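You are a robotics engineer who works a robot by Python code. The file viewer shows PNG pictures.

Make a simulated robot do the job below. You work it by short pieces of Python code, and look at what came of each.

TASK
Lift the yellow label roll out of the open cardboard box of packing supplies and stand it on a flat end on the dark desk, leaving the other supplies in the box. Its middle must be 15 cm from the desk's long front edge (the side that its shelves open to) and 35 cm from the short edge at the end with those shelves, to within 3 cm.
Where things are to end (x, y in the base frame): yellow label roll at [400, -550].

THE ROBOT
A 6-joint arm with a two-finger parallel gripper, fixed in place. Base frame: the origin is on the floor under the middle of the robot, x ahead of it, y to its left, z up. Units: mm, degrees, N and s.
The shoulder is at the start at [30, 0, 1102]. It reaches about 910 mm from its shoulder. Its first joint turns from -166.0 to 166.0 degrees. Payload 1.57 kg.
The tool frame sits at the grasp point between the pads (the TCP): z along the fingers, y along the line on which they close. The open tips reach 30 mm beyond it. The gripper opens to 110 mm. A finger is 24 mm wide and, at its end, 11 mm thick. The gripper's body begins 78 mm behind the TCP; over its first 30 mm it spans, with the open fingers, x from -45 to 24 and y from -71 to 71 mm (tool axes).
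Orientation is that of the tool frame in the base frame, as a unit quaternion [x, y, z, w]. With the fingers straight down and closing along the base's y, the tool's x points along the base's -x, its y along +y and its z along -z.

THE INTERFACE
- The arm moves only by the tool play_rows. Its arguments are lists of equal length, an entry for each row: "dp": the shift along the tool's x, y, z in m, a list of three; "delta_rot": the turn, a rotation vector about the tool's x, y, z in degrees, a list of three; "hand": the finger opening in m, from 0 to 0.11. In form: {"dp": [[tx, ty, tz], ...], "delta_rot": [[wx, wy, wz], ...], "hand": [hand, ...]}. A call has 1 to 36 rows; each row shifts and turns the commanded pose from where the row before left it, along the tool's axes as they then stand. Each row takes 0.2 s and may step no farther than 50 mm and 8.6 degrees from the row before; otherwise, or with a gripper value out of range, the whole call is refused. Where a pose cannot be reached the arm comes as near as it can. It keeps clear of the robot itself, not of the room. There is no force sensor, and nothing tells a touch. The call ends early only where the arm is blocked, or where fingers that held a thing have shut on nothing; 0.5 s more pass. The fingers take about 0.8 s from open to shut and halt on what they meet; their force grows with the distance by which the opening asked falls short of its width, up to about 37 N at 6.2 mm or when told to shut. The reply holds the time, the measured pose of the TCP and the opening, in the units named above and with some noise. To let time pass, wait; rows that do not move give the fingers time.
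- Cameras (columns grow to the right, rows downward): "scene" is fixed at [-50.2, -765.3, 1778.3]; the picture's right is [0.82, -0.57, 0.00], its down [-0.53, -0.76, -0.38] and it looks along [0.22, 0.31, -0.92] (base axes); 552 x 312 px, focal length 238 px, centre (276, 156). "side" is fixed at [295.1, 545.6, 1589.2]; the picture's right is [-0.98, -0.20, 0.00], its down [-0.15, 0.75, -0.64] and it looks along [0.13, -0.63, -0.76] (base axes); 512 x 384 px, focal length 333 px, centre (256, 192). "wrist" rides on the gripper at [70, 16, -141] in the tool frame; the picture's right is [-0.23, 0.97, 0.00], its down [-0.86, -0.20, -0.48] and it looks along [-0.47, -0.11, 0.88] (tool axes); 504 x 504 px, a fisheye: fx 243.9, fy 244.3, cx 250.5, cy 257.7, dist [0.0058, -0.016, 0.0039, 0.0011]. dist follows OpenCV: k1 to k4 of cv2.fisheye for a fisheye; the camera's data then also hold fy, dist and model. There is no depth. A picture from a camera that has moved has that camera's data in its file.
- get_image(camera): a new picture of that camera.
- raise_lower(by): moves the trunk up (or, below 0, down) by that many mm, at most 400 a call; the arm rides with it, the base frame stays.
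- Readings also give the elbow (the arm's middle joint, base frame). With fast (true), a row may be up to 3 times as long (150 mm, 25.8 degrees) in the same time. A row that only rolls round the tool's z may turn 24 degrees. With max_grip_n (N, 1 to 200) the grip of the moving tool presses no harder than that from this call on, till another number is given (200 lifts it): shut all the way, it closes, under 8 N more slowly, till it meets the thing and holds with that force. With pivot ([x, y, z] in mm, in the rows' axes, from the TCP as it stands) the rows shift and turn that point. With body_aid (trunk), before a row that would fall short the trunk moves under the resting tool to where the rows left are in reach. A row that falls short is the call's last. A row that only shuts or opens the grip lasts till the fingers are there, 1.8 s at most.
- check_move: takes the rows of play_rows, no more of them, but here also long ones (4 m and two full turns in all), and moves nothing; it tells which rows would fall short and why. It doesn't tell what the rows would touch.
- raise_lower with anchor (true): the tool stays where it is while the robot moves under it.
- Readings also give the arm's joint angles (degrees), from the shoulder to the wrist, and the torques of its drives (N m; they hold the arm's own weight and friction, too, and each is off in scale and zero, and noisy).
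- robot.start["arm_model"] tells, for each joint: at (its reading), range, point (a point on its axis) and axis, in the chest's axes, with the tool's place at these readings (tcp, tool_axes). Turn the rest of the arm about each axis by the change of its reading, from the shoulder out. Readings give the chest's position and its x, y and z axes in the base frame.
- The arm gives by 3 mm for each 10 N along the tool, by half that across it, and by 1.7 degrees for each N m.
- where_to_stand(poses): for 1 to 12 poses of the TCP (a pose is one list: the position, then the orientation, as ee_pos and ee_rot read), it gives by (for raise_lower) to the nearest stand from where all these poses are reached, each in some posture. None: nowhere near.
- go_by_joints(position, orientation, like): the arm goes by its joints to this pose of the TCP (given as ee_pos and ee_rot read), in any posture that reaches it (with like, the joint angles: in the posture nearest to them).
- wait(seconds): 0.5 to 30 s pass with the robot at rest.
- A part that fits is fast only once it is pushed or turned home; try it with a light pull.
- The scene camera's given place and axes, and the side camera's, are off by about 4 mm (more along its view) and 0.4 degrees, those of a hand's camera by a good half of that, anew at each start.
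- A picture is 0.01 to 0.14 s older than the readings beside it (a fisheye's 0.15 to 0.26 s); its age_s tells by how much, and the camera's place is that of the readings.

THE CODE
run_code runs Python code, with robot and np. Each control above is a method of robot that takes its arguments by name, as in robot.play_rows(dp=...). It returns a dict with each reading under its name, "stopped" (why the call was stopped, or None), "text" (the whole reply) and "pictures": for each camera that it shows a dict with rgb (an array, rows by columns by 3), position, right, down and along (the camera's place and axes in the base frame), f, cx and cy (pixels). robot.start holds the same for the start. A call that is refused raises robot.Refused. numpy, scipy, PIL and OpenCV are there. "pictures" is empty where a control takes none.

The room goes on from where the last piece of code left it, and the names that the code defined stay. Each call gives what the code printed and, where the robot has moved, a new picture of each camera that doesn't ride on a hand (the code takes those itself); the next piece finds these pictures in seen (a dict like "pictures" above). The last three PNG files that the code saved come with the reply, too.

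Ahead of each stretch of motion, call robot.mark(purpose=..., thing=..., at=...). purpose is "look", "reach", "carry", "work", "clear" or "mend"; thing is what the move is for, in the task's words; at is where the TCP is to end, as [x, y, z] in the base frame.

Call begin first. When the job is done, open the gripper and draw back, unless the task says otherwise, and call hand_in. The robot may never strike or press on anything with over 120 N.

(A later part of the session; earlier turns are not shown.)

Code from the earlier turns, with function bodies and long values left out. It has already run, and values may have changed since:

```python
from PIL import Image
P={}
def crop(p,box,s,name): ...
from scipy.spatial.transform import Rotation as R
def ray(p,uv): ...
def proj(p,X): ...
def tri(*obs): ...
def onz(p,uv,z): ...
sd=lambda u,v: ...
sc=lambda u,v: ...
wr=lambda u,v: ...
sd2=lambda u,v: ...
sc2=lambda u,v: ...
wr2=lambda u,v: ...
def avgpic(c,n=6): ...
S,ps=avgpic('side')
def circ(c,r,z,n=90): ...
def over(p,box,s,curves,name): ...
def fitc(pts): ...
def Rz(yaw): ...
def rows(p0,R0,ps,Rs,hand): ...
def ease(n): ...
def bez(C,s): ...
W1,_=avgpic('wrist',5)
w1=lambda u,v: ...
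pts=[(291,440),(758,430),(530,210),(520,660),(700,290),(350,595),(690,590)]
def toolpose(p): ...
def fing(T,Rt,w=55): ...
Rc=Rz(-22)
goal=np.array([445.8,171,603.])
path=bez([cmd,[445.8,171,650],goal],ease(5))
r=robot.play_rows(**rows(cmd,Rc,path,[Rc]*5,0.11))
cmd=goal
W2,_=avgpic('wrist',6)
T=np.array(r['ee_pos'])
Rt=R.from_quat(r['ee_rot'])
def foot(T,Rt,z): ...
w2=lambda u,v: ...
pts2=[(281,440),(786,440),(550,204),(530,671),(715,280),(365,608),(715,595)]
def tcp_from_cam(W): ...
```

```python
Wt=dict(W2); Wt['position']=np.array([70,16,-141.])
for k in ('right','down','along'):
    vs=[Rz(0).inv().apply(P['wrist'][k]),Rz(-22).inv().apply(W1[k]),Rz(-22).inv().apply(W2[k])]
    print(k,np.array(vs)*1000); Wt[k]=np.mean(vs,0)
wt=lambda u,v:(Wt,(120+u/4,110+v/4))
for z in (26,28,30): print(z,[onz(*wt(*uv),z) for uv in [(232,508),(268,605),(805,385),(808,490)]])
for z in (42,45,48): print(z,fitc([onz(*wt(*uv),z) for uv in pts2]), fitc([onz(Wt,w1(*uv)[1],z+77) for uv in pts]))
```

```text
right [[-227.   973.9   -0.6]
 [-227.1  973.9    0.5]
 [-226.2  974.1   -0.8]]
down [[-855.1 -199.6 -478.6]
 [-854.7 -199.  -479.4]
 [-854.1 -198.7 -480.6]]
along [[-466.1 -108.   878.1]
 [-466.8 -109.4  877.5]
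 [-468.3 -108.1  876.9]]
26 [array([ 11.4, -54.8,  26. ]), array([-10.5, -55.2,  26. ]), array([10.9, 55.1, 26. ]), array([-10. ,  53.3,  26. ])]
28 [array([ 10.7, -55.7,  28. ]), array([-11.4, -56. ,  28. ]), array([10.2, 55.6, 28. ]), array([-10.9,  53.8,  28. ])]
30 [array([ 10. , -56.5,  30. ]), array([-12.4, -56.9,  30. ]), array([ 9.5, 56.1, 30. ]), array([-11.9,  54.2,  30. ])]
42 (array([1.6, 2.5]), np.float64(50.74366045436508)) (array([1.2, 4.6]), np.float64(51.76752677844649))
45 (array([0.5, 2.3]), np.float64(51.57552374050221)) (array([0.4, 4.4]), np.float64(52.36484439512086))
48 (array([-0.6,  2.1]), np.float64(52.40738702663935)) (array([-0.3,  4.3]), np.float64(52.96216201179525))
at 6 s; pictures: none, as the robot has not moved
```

```python
sh=Rc.apply([0.5,2.7,0])
zs=[599,593,586,577,567,558,551,547]
fr=[0.7,1,1,1,1,1,1,1]
path=np.array([[cmd[0]+sh[0]*f,cmd[1]+sh[1]*f,z] for z,f in zip(zs,fr)])
robot.mark(purpose='reach',thing='yellow label roll',at=path[-1].round(1).tolist())
r=robot.play_rows(**rows(cmd,Rc,path,[Rc]*len(path),0.11));print(r['text']);cmd=path[-1];print(cmd)
W3,_=avgpic('wrist',3)
crop(W3,(60,60,460,380),3,'a.png')
```

```text
time: 8.2
ee_pos: [445.9, 173.8, 545.0]
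ee_rot: [0.191, 0.982, 0.0, 0.001]
gripper_width: 110.0
joint angles: [-22.6, 85.9, 0.0, 81.3, -4.0, 14.7, 41.2]
joint torques: [0.29, -19.66, 0.39, -3.22, -0.13, 0.18, 0.28]
elbow: [350.3, 131.0, 1091.8]
joints allow a turn about the tool's z of: [130.0, -210.0]
trunk travel left (down, up): [-95.0, 495.0]
chest position: [0.7, 0.2, 1101.7]
chest axes: [[1.0, 0.0, 0.0], [0.0, 1.0, 0.0], [0.0, 0.0, 1.0]]
[446.3 173.7 547. ]
at 8 s; pictures: scene, side, a.png
```

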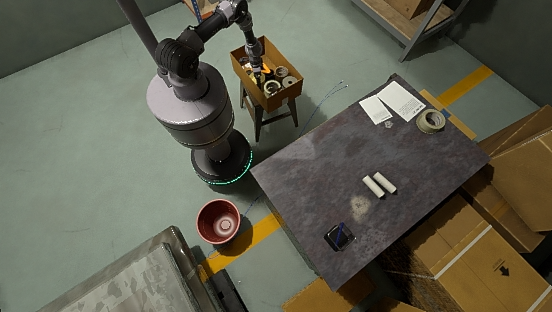

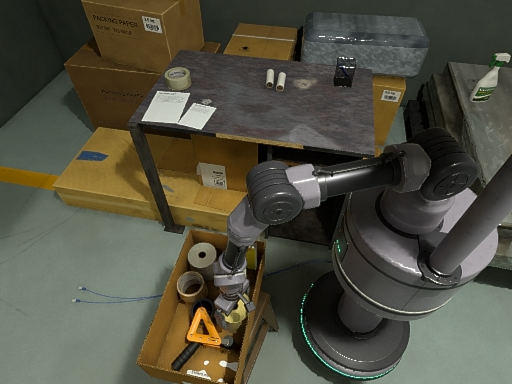

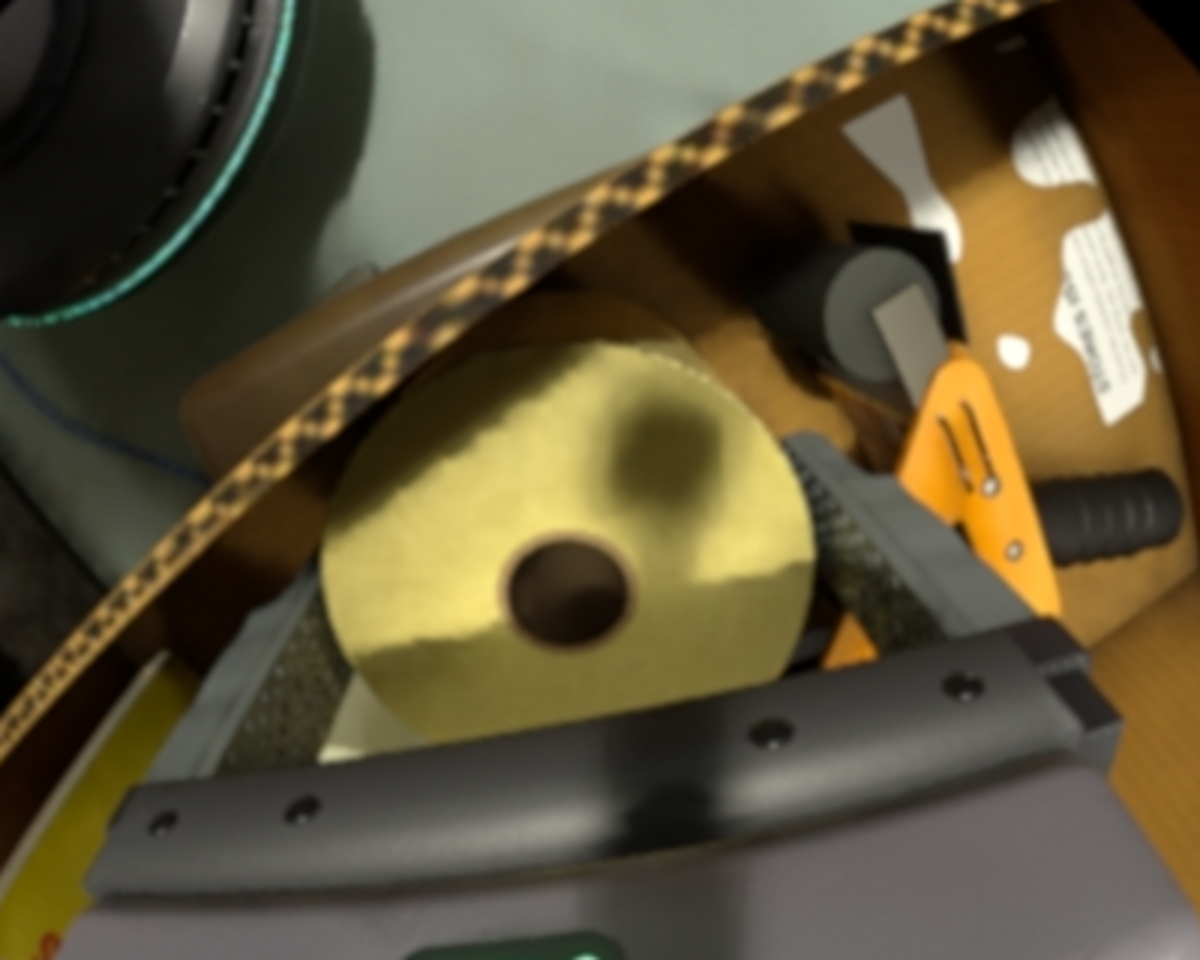

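```python
w3=lambda u,v:(Wt,(60+u/3,60+v/3))
pts3=[(321,570),(816,550),(570,340),(740,405),(400,718),(790,660)]
for z in (-14,-11,-8): print(z,fitc([onz(*w3(*uv),z) for uv in pts3]),onz(*w3(568,592),z))
r=robot.play_rows(dp=[[0,0,0]],delta_rot=[[0,0,0]],hand=[0.0]);print(r['text'])
W4,_=avgpic('wrist',3)
crop(W4,(60,60,460,380),3,'a.png')
```

```text
-14 (array([ 2.1, -0.3]), np.float64(49.98051998660114)) [  2.8  -0.3 -14. ]
-11 (array([ 0.5, -0.6]), np.float64(51.161162191009026)) [  1.2  -0.7 -11. ]
-8 (array([-1.1, -1. ]), np.float64(52.341804395416915)) [-0.4 -1.1 -8. ]
time: 9.2
ee_pos: [445.5, 173.5, 544.9]
ee_rot: [0.191, 0.982, 0.0, 0.001]
gripper_width: 103.5
joint angles: [-22.6, 85.9, 0.0, 81.4, -3.8, 14.6, 41.1]
joint torques: [0.05, -20.7, 0.54, -3.77, -0.36, 0.17, 0.24]
elbow: [350.3, 131.0, 1091.8]
joints allow a turn about the tool's z of: [130.0, -210.0]
trunk travel left (down, up): [-95.0, 495.0]
chest position: [0.7, 0.2, 1101.7]
chest axes: [[1.0, 0.0, 0.0], [0.0, 1.0, 0.0], [0.0, 0.0, 1.0]]
at 9 s; pictures: scene, side, a.png
```

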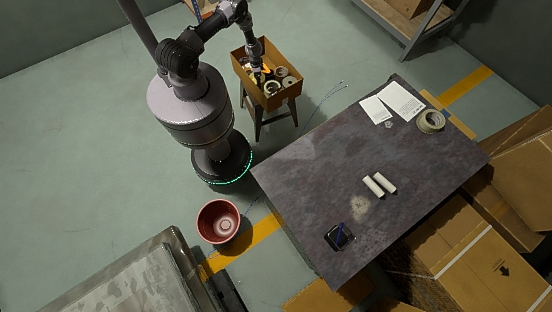

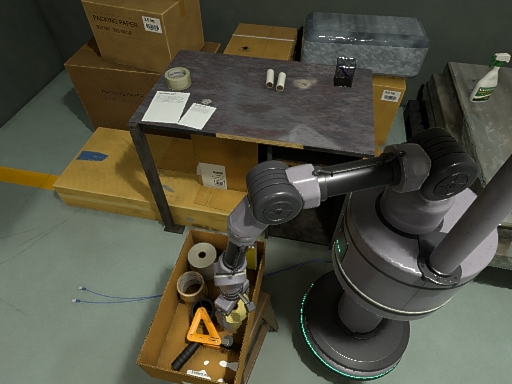

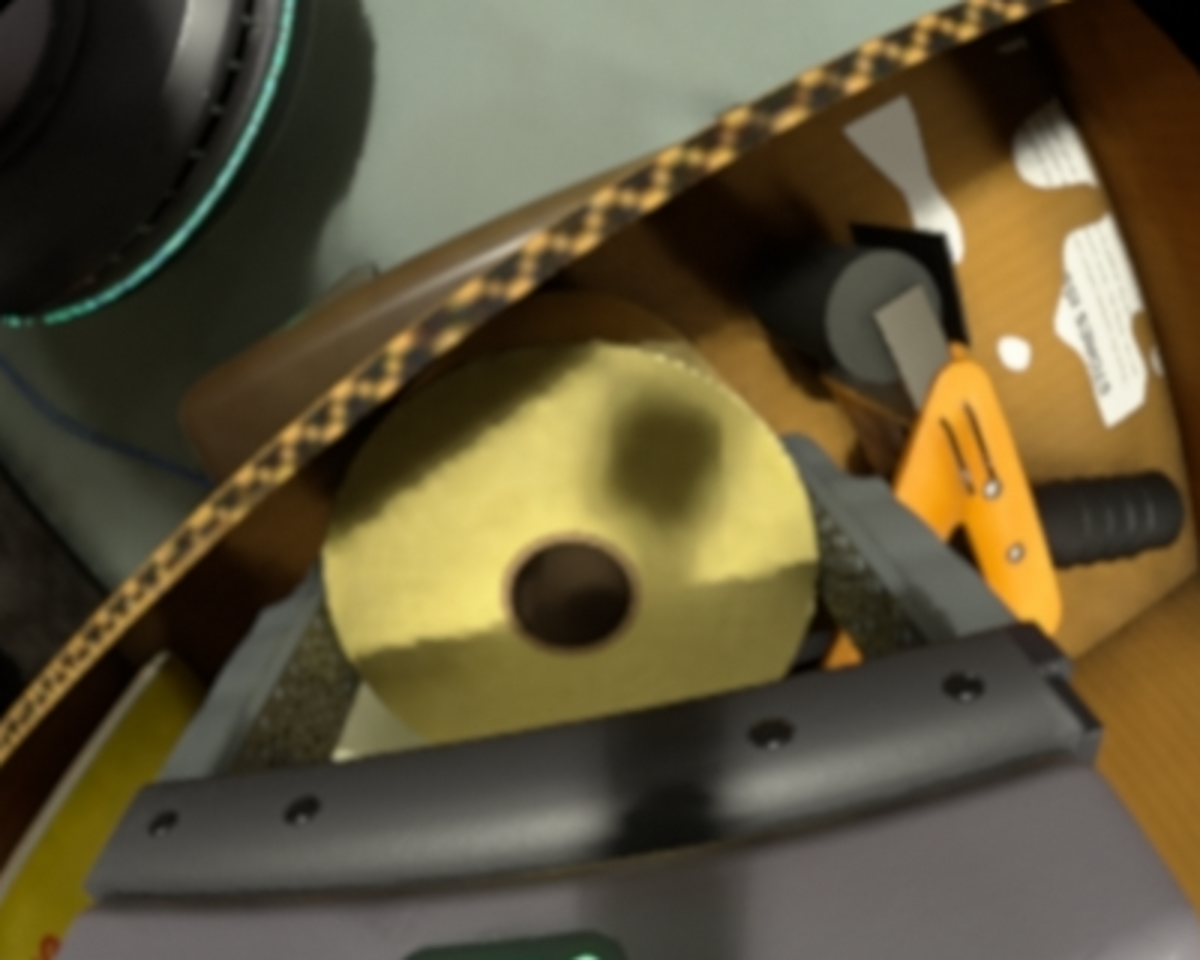

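```python
robot.mark(purpose='carry',thing='yellow label roll',at=[399,-548,847])
goal=np.array([454,172,760.])
path=bez([cmd,cmd+[4,1,30],cmd+[8,1,120],goal],ease(11))
r=robot.play_rows(**rows(cmd,Rc,path,[Rc]*len(path),0.0));print(r['text']);cmd=goal
W5,_=avgpic('wrist',3)
crop(W5,(0,0,504,504),2,'a.png')
S5,_=avgpic('side',4);C5,_=avgpic('scene',4)
crop(S5,(120,200,300,384),6,'b.png')
crop(C5,(210,20,330,140),8,'c.png')
```

```text
time: 11.7
ee_pos: [453.7, 172.8, 758.9]
ee_rot: [0.19, 0.982, -0.001, 0.001]
gripper_width: 103.5
joint angles: [-22.2, 53.2, 0.0, 103.2, -7.1, 27.3, 37.4]
joint torques: [0.13, -21.06, 0.52, -6.02, -0.15, 0.15, 0.27]
elbow: [303.8, 111.8, 1277.8]
joints allow a turn about the tool's z of: [130.0, -210.0]
trunk travel left (down, up): [-95.0, 495.0]
chest position: [0.9, 0.3, 1101.7]
chest axes: [[1.0, 0.0, -0.0002], [0.0, 1.0, -0.0001], [0.0002, 0.0001, 1.0]]
at 12 s; pictures: scene, side, a.png, b.png, c.png
```

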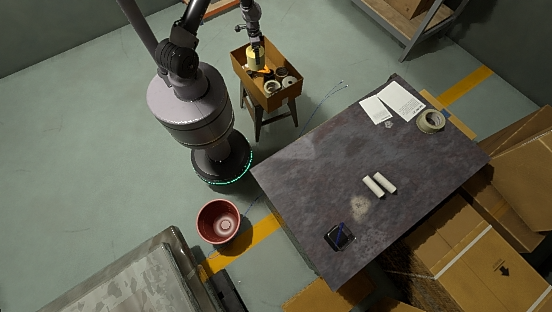

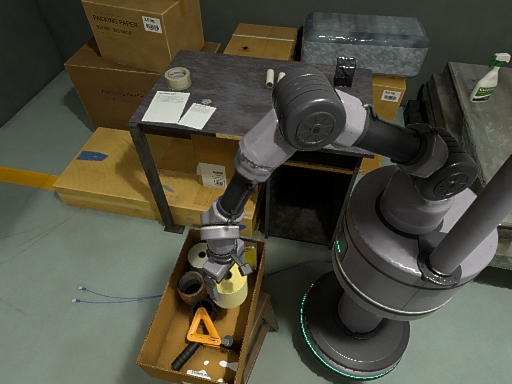

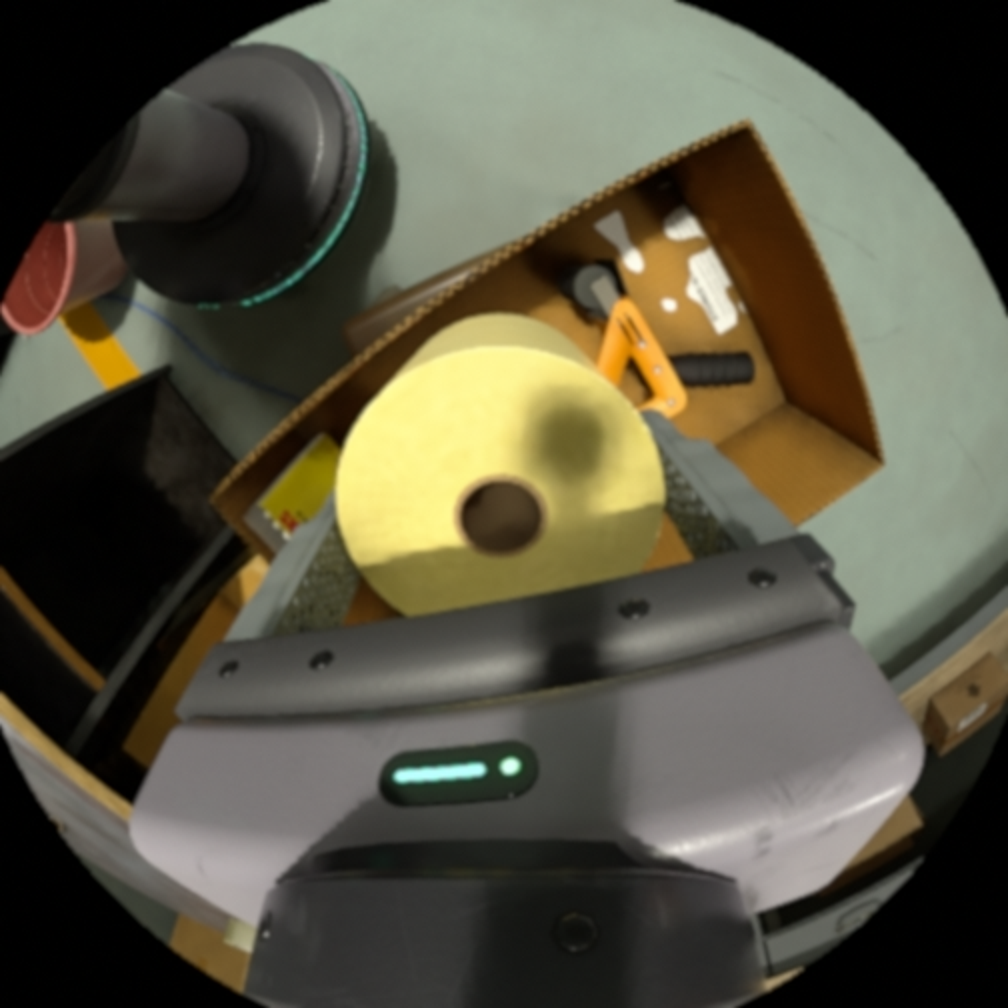

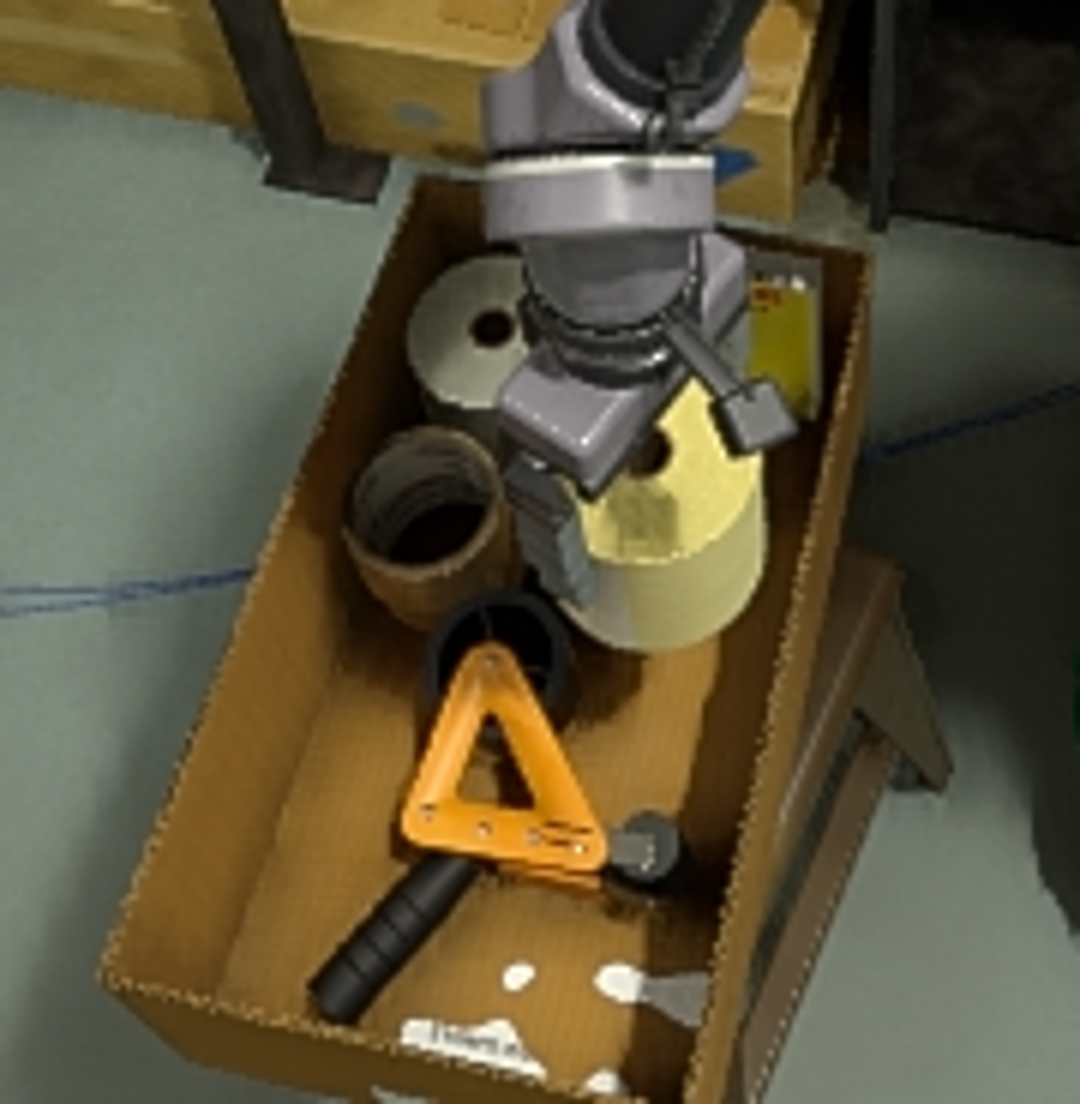

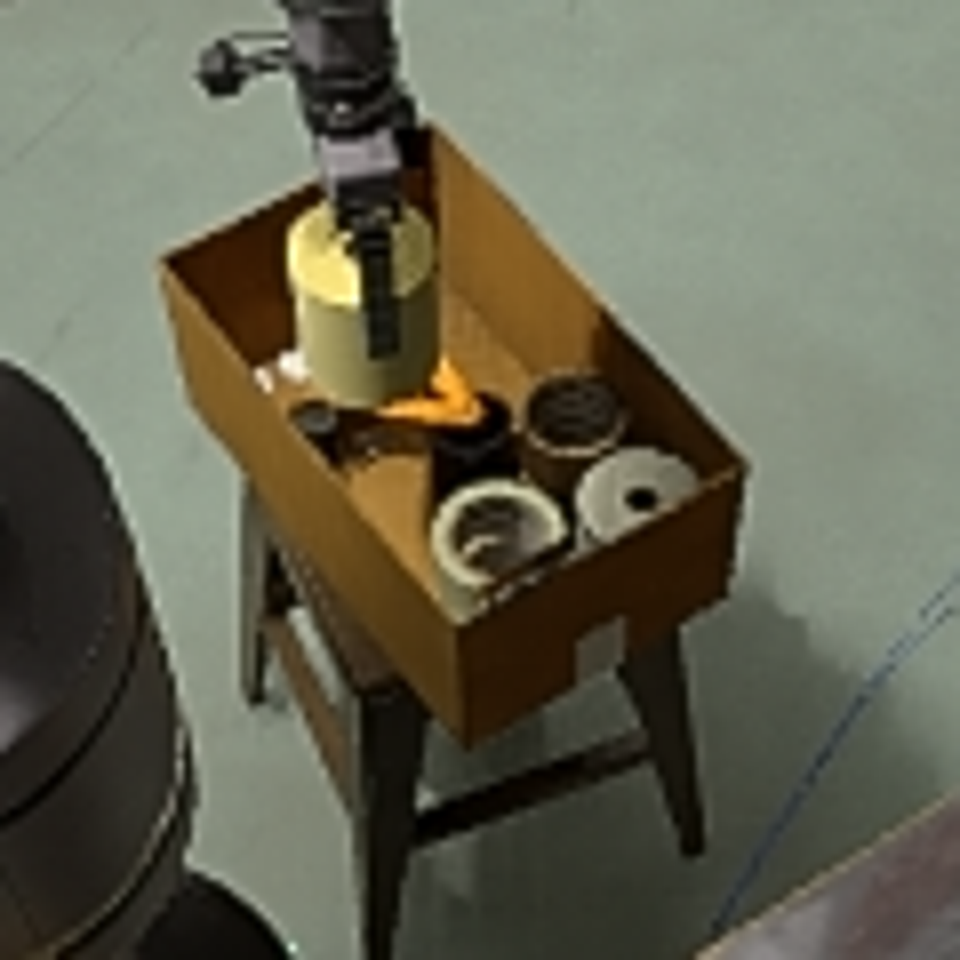

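```python
for z in (88,92,96,100): 
    q=onz(Wt,(497/2,313/2),z);print(z,q,np.hypot(q[0]+1,q[1]+0.6))
goal=np.array([398,-547,878.])
n=25
path=bez([cmd,[454,130,890],[430,-280,960],[398,-535,930],goal],ease(n))
rw=rows(cmd,Rc,path,[Rc]*n,0.0)
while np.linalg.norm(rw['dp'],axis=1).max()>0.049:
    n+=1;path=bez([cmd,[454,130,890],[430,-280,960],[398,-535,930],goal],ease(n));rw=rows(cmd,Rc,path,[Rc]*n,0.0)
print(path)
t=robot.check_move(**rw)['text'];print(t)
if t.startswith('every row'):
    r=robot.play_rows(**rw);print(r['text']);cmd=goal
    W6,_=avgpic('wrist',3);S6,_=avgpic('side',5);C6,_=avgpic('scene',5)
    T=np.array(r['ee_pos'])
    cs=[circ(T,52,T[2]+8,40),circ(T,52,T[2]-94,40)]
    crop(W6,(0,0,504,504),2,'a.png')
    over(S6,(230,50,330,150),10,cs,'b.png')
    over(C6,(300,105,400,205),10,cs,'c.png')
```

```text
88 [51.2  9.8 88. ] 53.183928064542975
92 [50.8  9.7 92. ] 52.839994780625375
96 [50.5  9.6 96. ] 52.496095337364466
100 [ 50.2   9.5 100. ] 52.15223040421098
[[ 454.   171.   762.9]
 [ 453.9  167.3  771.3]
 [ 453.7  159.2  784. ]
 [ 453.1  145.3  799.4]
 [ 452.1  125.   815.9]
 [ 450.7   98.6  832.4]
 [ 448.8   66.8  848.2]
 [ 446.6   30.1  862.9]
 [ 443.9  -10.5  876.3]
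 [ 440.9  -54.2  888.1]
 [ 437.6 -100.3  898.4]
 [ 434.  -147.9  906.9]
 [ 430.2 -196.1  913.7]
 [ 426.3 -244.2  918.7]
 [ 422.3 -291.3  921.9]
 [ 418.4 -336.5  923.3]
 [ 414.5 -379.1  922.9]
 [ 410.8 -418.4  920.7]
 [ 407.3 -453.7  917. ]
 [ 404.3 -484.2  911.7]
 [ 401.7 -509.4  904.9]
 [ 399.7 -528.5  896.9]
 [ 398.5 -540.7  888.3]
 [ 398.  -546.   880.9]
 [ 398.  -547.   878. ]]
every row is in reach
time: 17.2
ee_pos: [398.0, -547.2, 876.5]
ee_rot: [0.191, 0.982, 0.0, 0.001]
gripper_width: 103.5
joint angles: [56.1, 75.6, 0.0, 26.8, -27.6, 92.7, -61.8]
joint torques: [0.07, -28.85, 0.71, -10.04, -0.17, 0.15, 0.28]
elbow: [219.3, -283.5, 1153.0]
joints allow a turn about the tool's z of: [230.0, -110.0]
trunk travel left (down, up): [-95.0, 495.0]
chest position: [1.0, -0.2, 1101.7]
chest axes: [[1.0, 0.0, -0.0003], [0.0, 1.0, 0.0004], [0.0003, -0.0004, 1.0]]
at 17 s; pictures: scene, side, a.png, b.png, c.png
```

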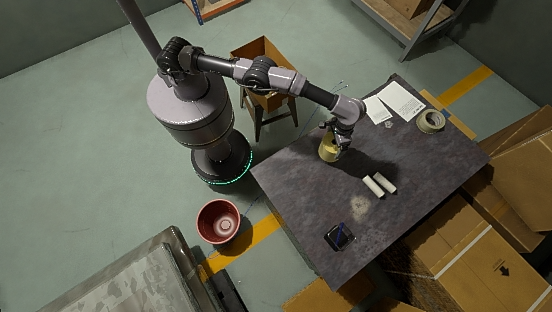

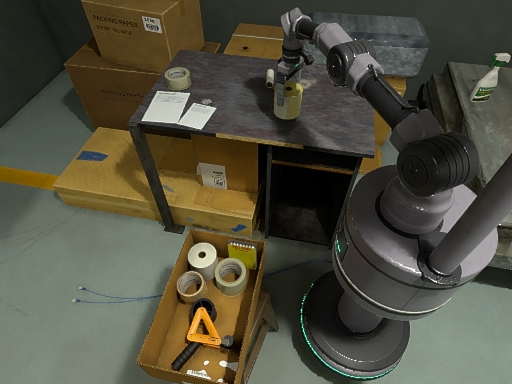

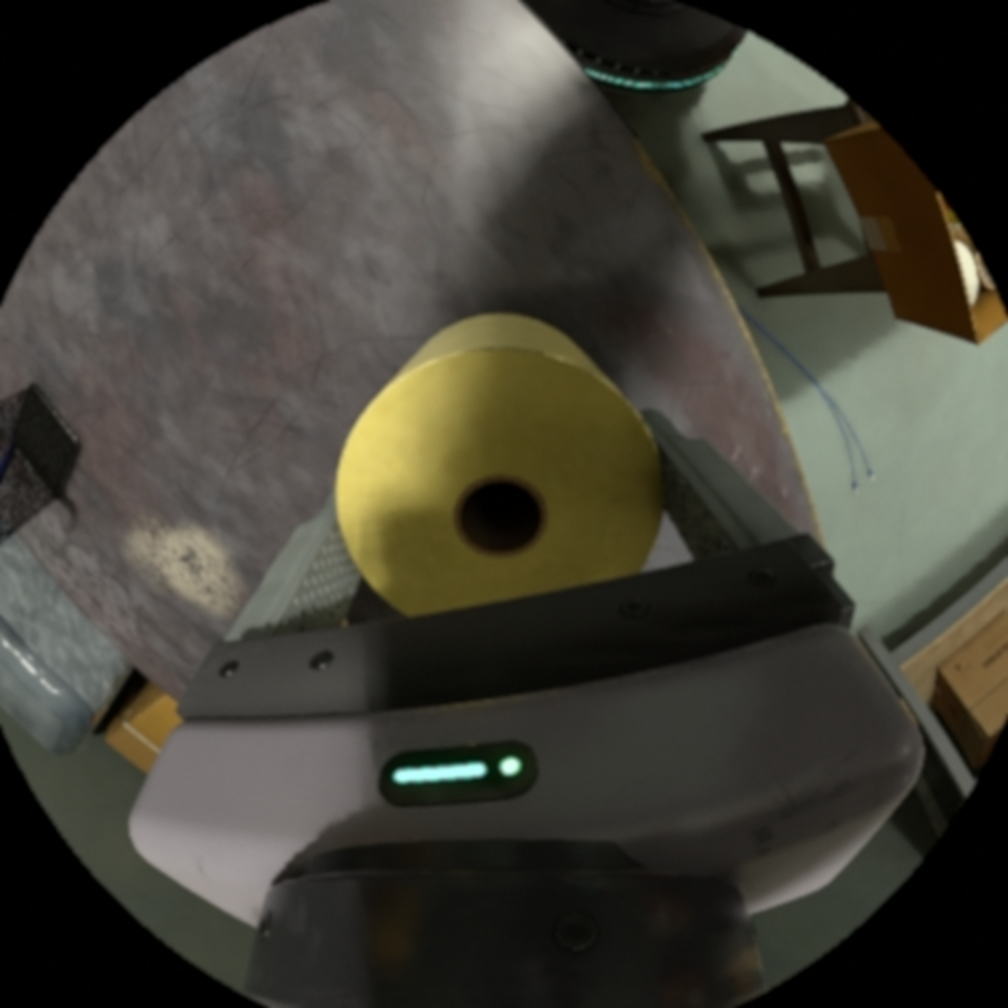

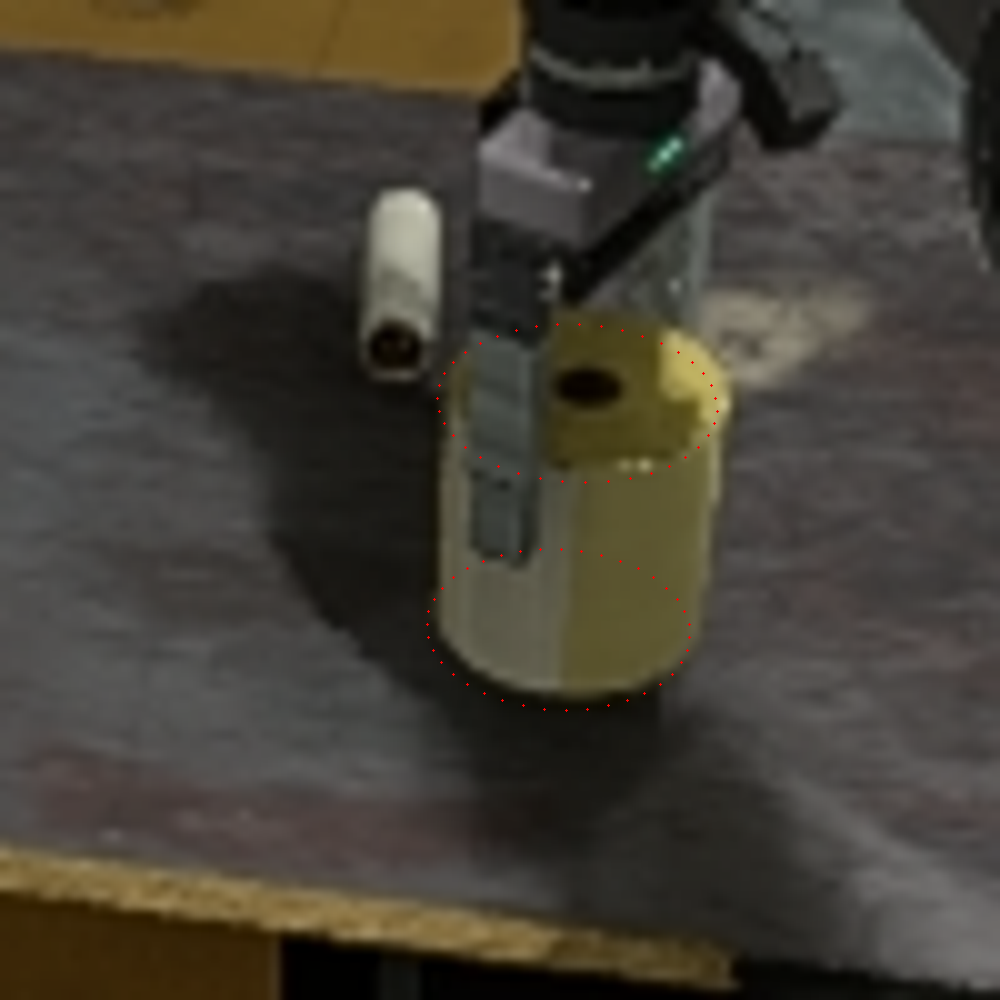

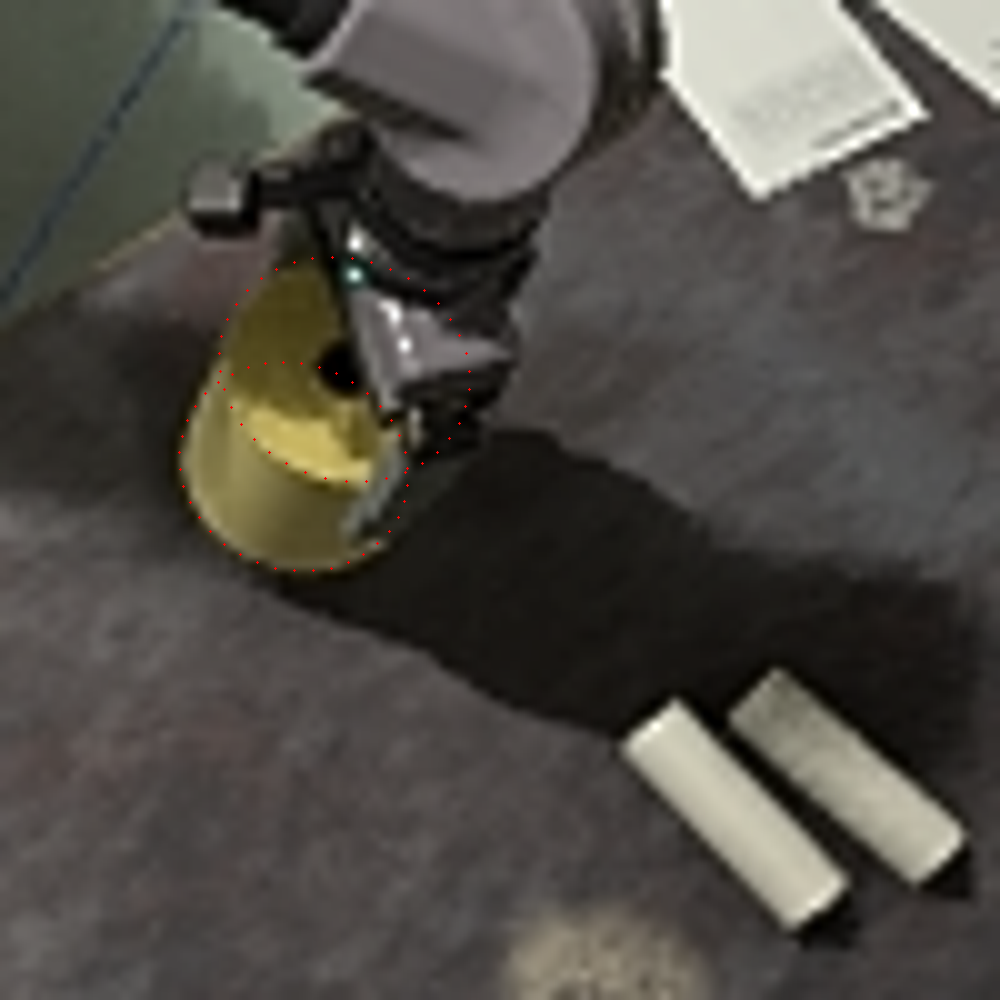

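```python
X,e=tri((S6,(230+58.8,50+38.7)),(C6,(300+34.5,105+36.8)))
bias=X[2]-(T[2]+8);desk=755.5-bias;print(X,e,bias,desk)
zc=float(np.clip(desk+94-2,840,845));print(zc)
goal=np.array([399,-549,zc])
path=np.array([cmd+(goal-cmd)*s for s in (0.12,0.38,0.64,0.82,0.93,1)])
r=robot.play_rows(**rows(cmd,Rc,path,[Rc]*len(path),0.0));print(r['text']);cmd=goal
W7,_=avgpic('wrist',3);S7,_=avgpic('side',5);C7,_=avgpic('scene',5)
crop(W7,(0,0,504,504),2,'a.png')
crop(S7,(230,50,330,150),10,'b.png')
crop(C7,(300,105,400,205),10,'c.png')
```

```text
[ 394.9 -549.   890.1] [0.3, 0.3] 5.628563212852669 749.8714367871473
841.8714367871473
time: 18.5
ee_pos: [398.9, -549.6, 842.4]
ee_rot: [0.19, 0.982, 0.0, 0.002]
gripper_width: 103.5
joint angles: [56.1, 80.2, 0.0, 23.4, -26.9, 90.9, -61.2]
joint torques: [-0.72, -25.0, 0.45, -8.21, 0.06, 0.69, 0.21]
elbow: [220.0, -286.0, 1123.5]
joints allow a turn about the tool's z of: [240.0, -110.0]
trunk travel left (down, up): [-95.0, 495.0]
chest position: [0.7, -0.1, 1101.7]
chest axes: [[1.0, 0.0, 0.0], [0.0, 1.0, 0.0003], [0.0, -0.0003, 1.0]]
at 19 s; pictures: scene, side, a.png, b.png, c.png
```

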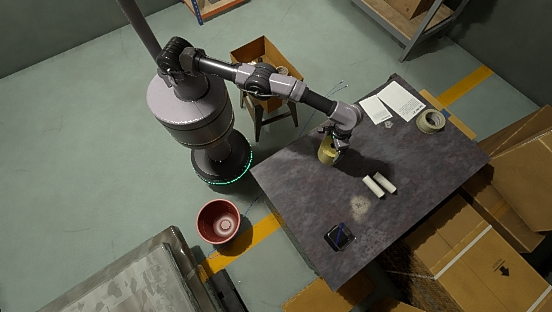

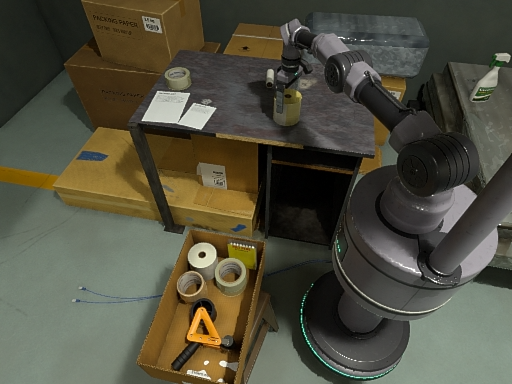

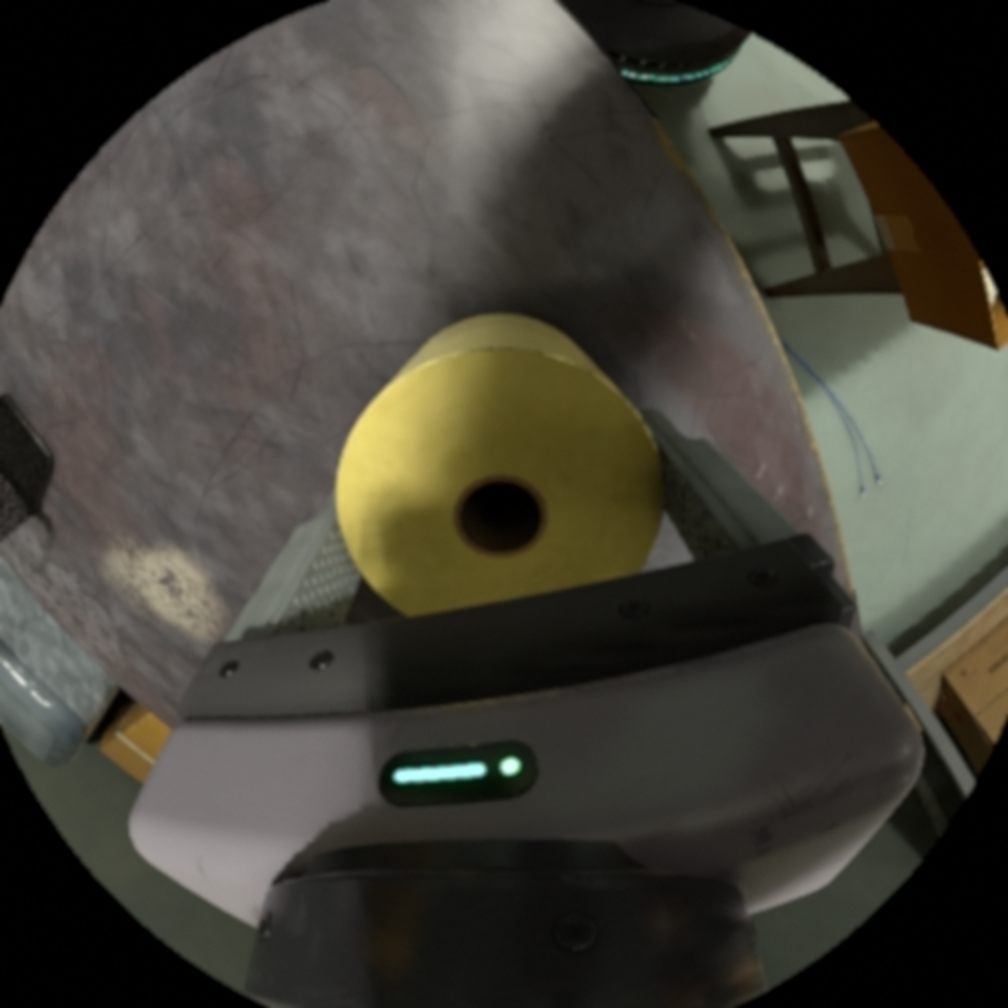

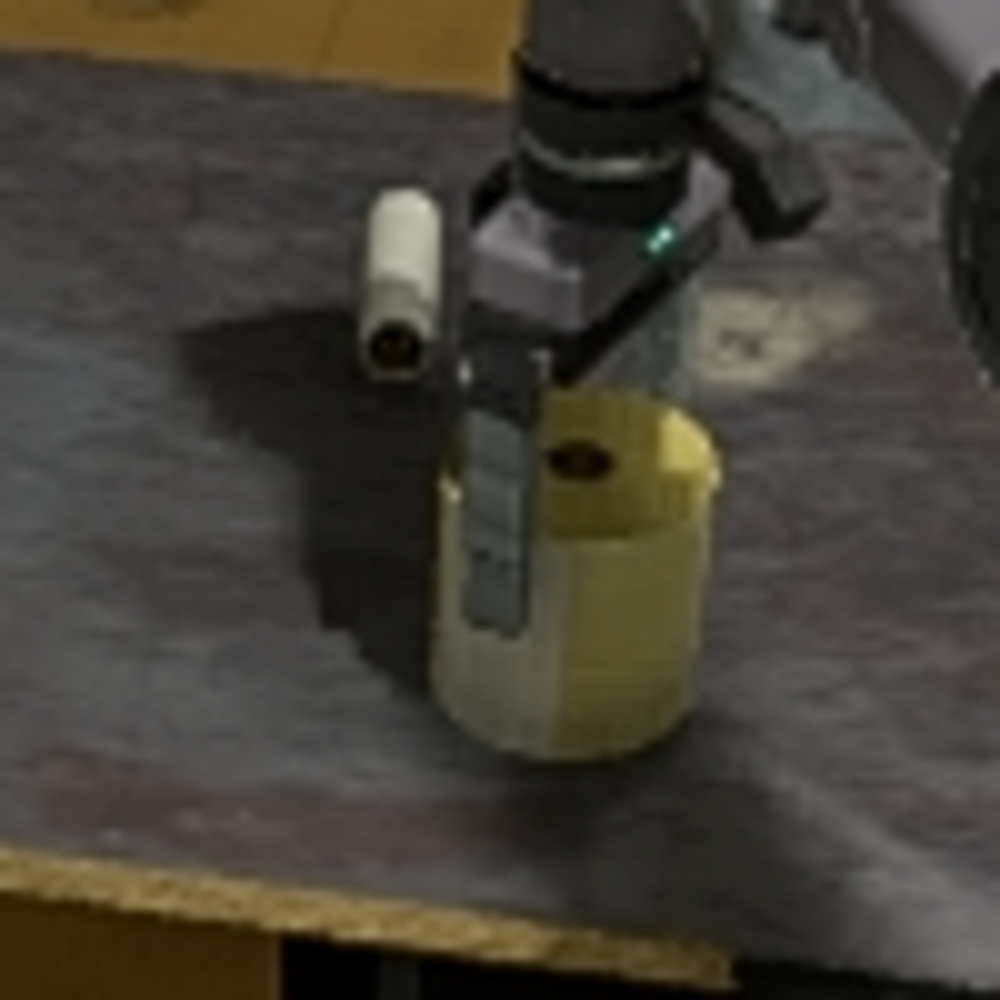

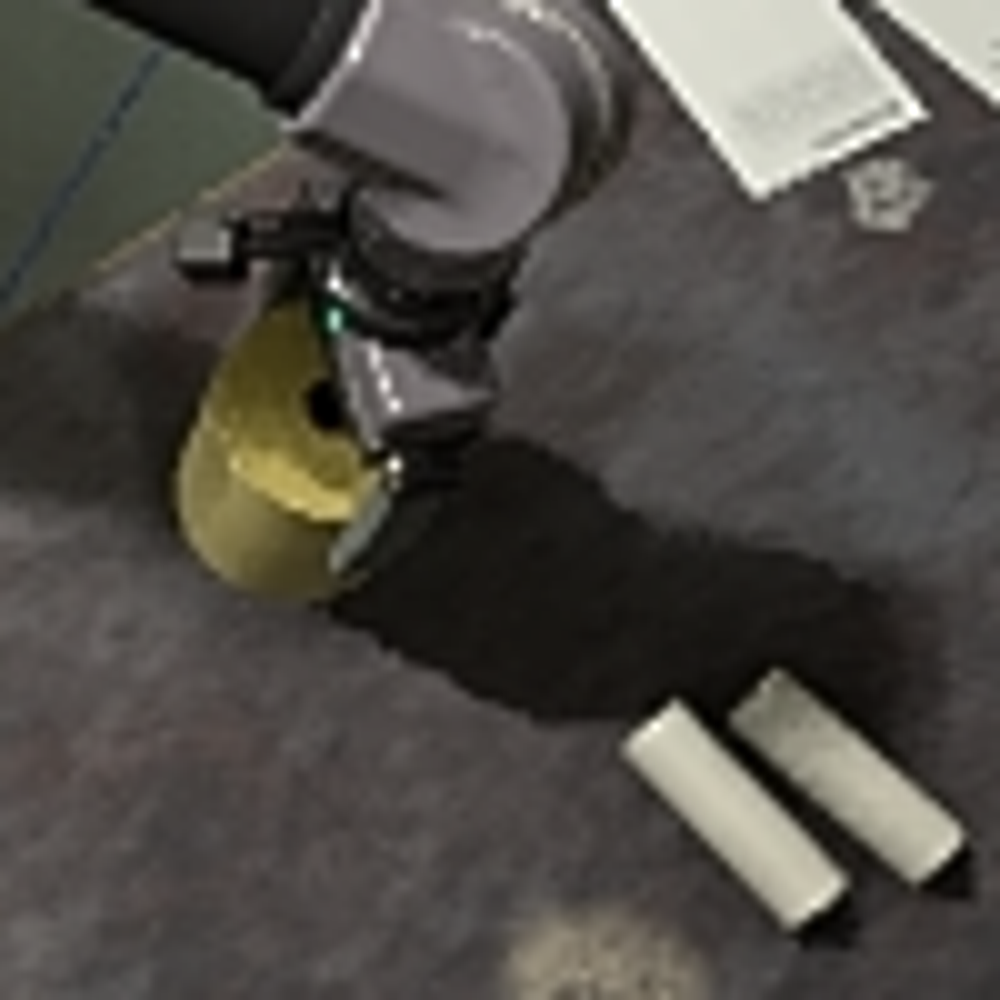

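```python
end=np.array([345,-455,985.])
up=[[cmd[0],cmd[1],z] for z in (846,856,871,890)]
path=np.vstack([up,bez([up[-1],[cmd[0]-2,cmd[1]+3,925],[375,-510,960],end],np.array([0.16,0.35,0.55,0.73,0.87,0.96,1]))])
rw=rows(cmd,Rc,path,[Rc]*len(path),0.11)
t=robot.check_move(**rw)['text'];print(t)
if t.startswith('every row'):
    robot.mark(purpose='clear',thing='yellow label roll',at=end.tolist())
    r=robot.play_rows(dp=[[0,0,0]],delta_rot=[[0,0,0]],hand=[0.11]);print(r['ee_pos'],r['gripper_width'])
    if r['gripper_width']>109:
        r=robot.play_rows(**rw);print(r['text']);cmd=end
    W8,_=avgpic('wrist',3);S8,_=avgpic('side',5);C8,_=avgpic('scene',5)
    crop(S8,(110,30,400,260),4,'a.png')
    crop(C8,(235,55,505,305),4,'b.png')
    im=Image.fromarray(np.hstack([S['rgb'][215:384,125:285],S8['rgb'][215:384,125:285]]));im.resize((im.width*4,im.height*4),Image.BICUBIC).save('c.png')
```

```text
every row is in reach
[399.2, -549.5, 840.5] 109.9
time: 21.8
ee_pos: [343.8, -454.7, 985.9]
ee_rot: [0.19, 0.982, -0.001, 0.002]
gripper_width: 109.9
joint angles: [55.4, 40.9, 0.0, 75.8, -20.6, 74.2, -54.2]
joint torques: [0.14, -18.92, 0.65, -7.86, -0.23, 0.19, 0.25]
elbow: [173.6, -207.9, 1336.9]
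joints allow a turn about the tool's z of: [220.0, -110.0]
trunk travel left (down, up): [-95.0, 495.0]
chest position: [0.6, 0.4, 1101.7]
chest axes: [[1.0, 0.0, 0.0001], [0.0, 1.0, -0.0002], [-0.0001, 0.0002, 1.0]]
at 22 s; pictures: scene, side, a.png, b.png, c.png
```

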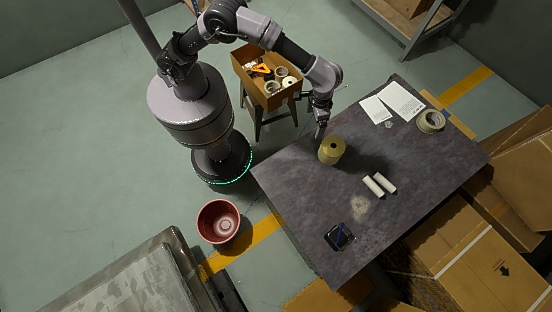

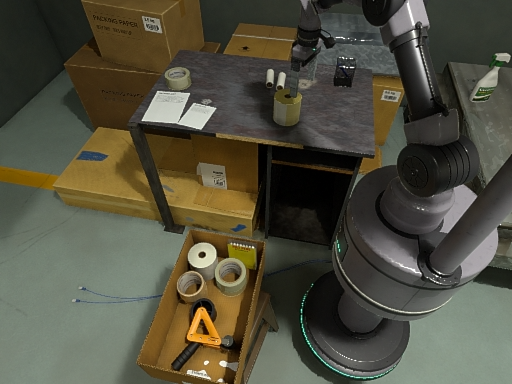

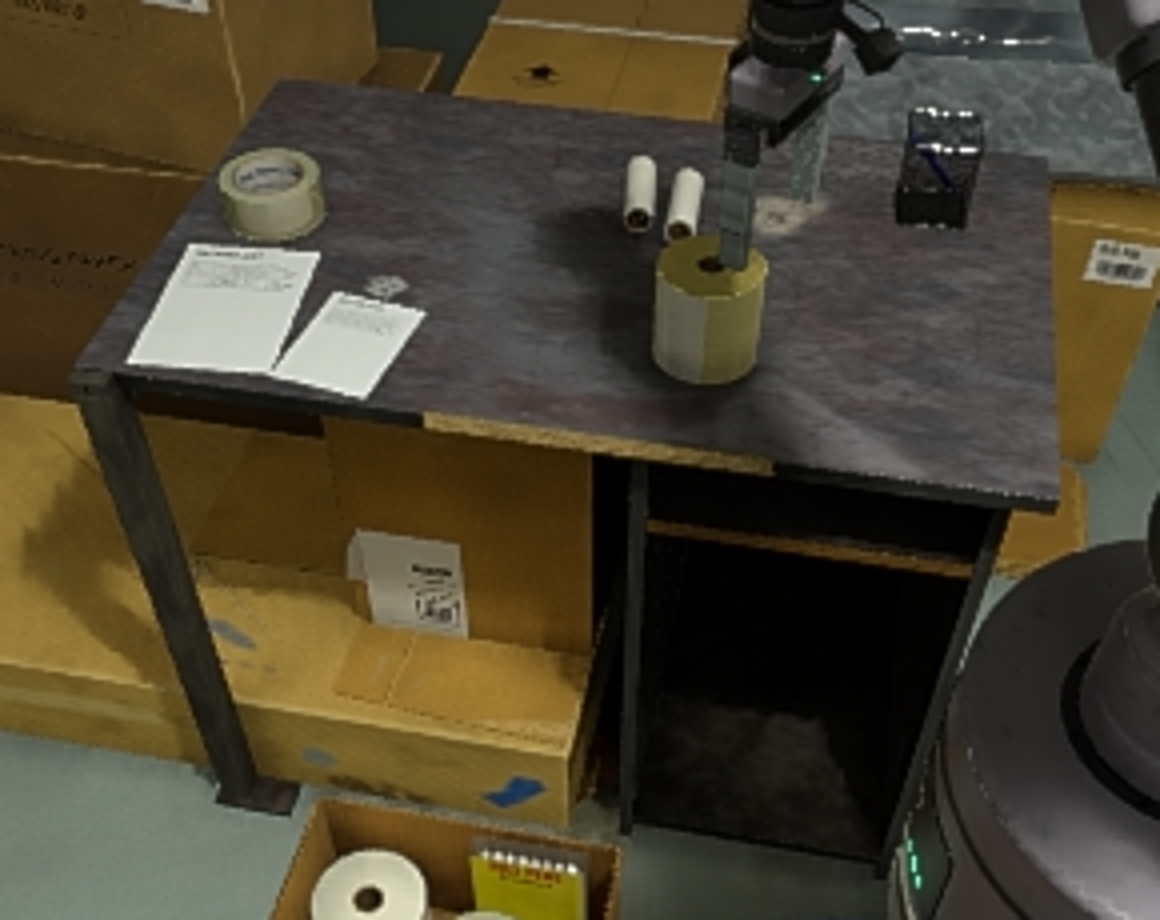

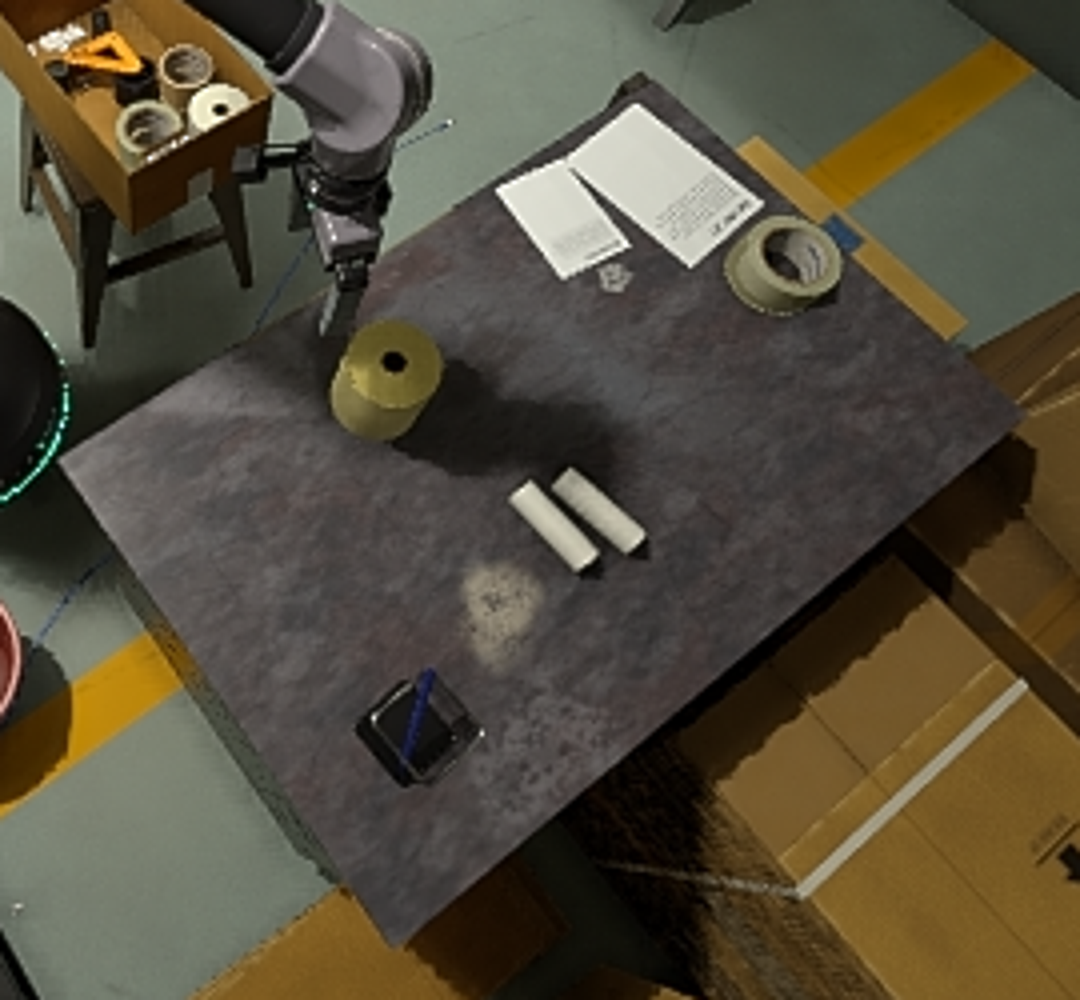

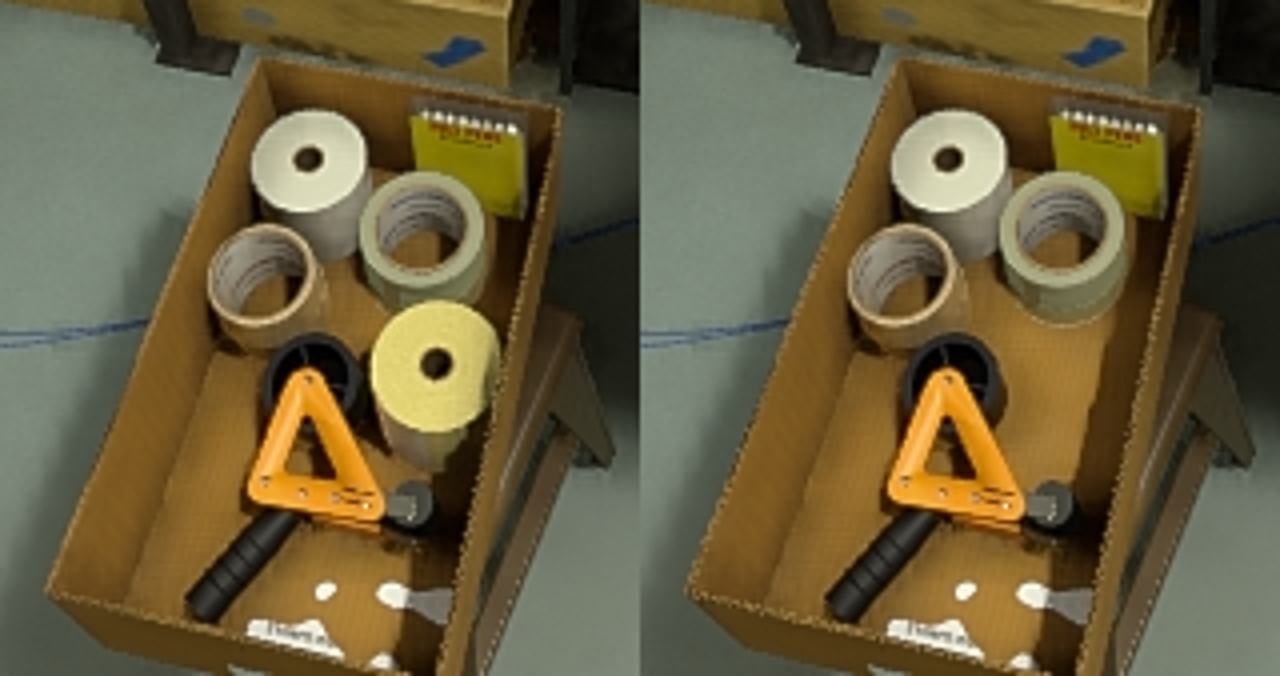

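```python
X,e=tri(sd2(712,264),sc2(393,361));print(X,e)
a=tri(sd2(1060,499),sc2(59,460))[0];b=tri(sd2(1047,158),sc2(395,947))[0];c=onz(*sd2(425,414),755)
def dist(p,a,b):
    u=(b-a)[:2];v=(p-a)[:2];return abs(u[0]*v[1]-u[1]*v[0])/np.linalg.norm(u)
print('front',dist(X,a,c),'short',dist(X,a,b))
```

```text
[ 395.9 -550.6  857.7] [0.5, 0.5]
front 147.69513296875002 short 343.69285735136515
at 22 s; pictures: none, as the robot has not moved
```

Request:
hand_in()

```text
Handed in.
```

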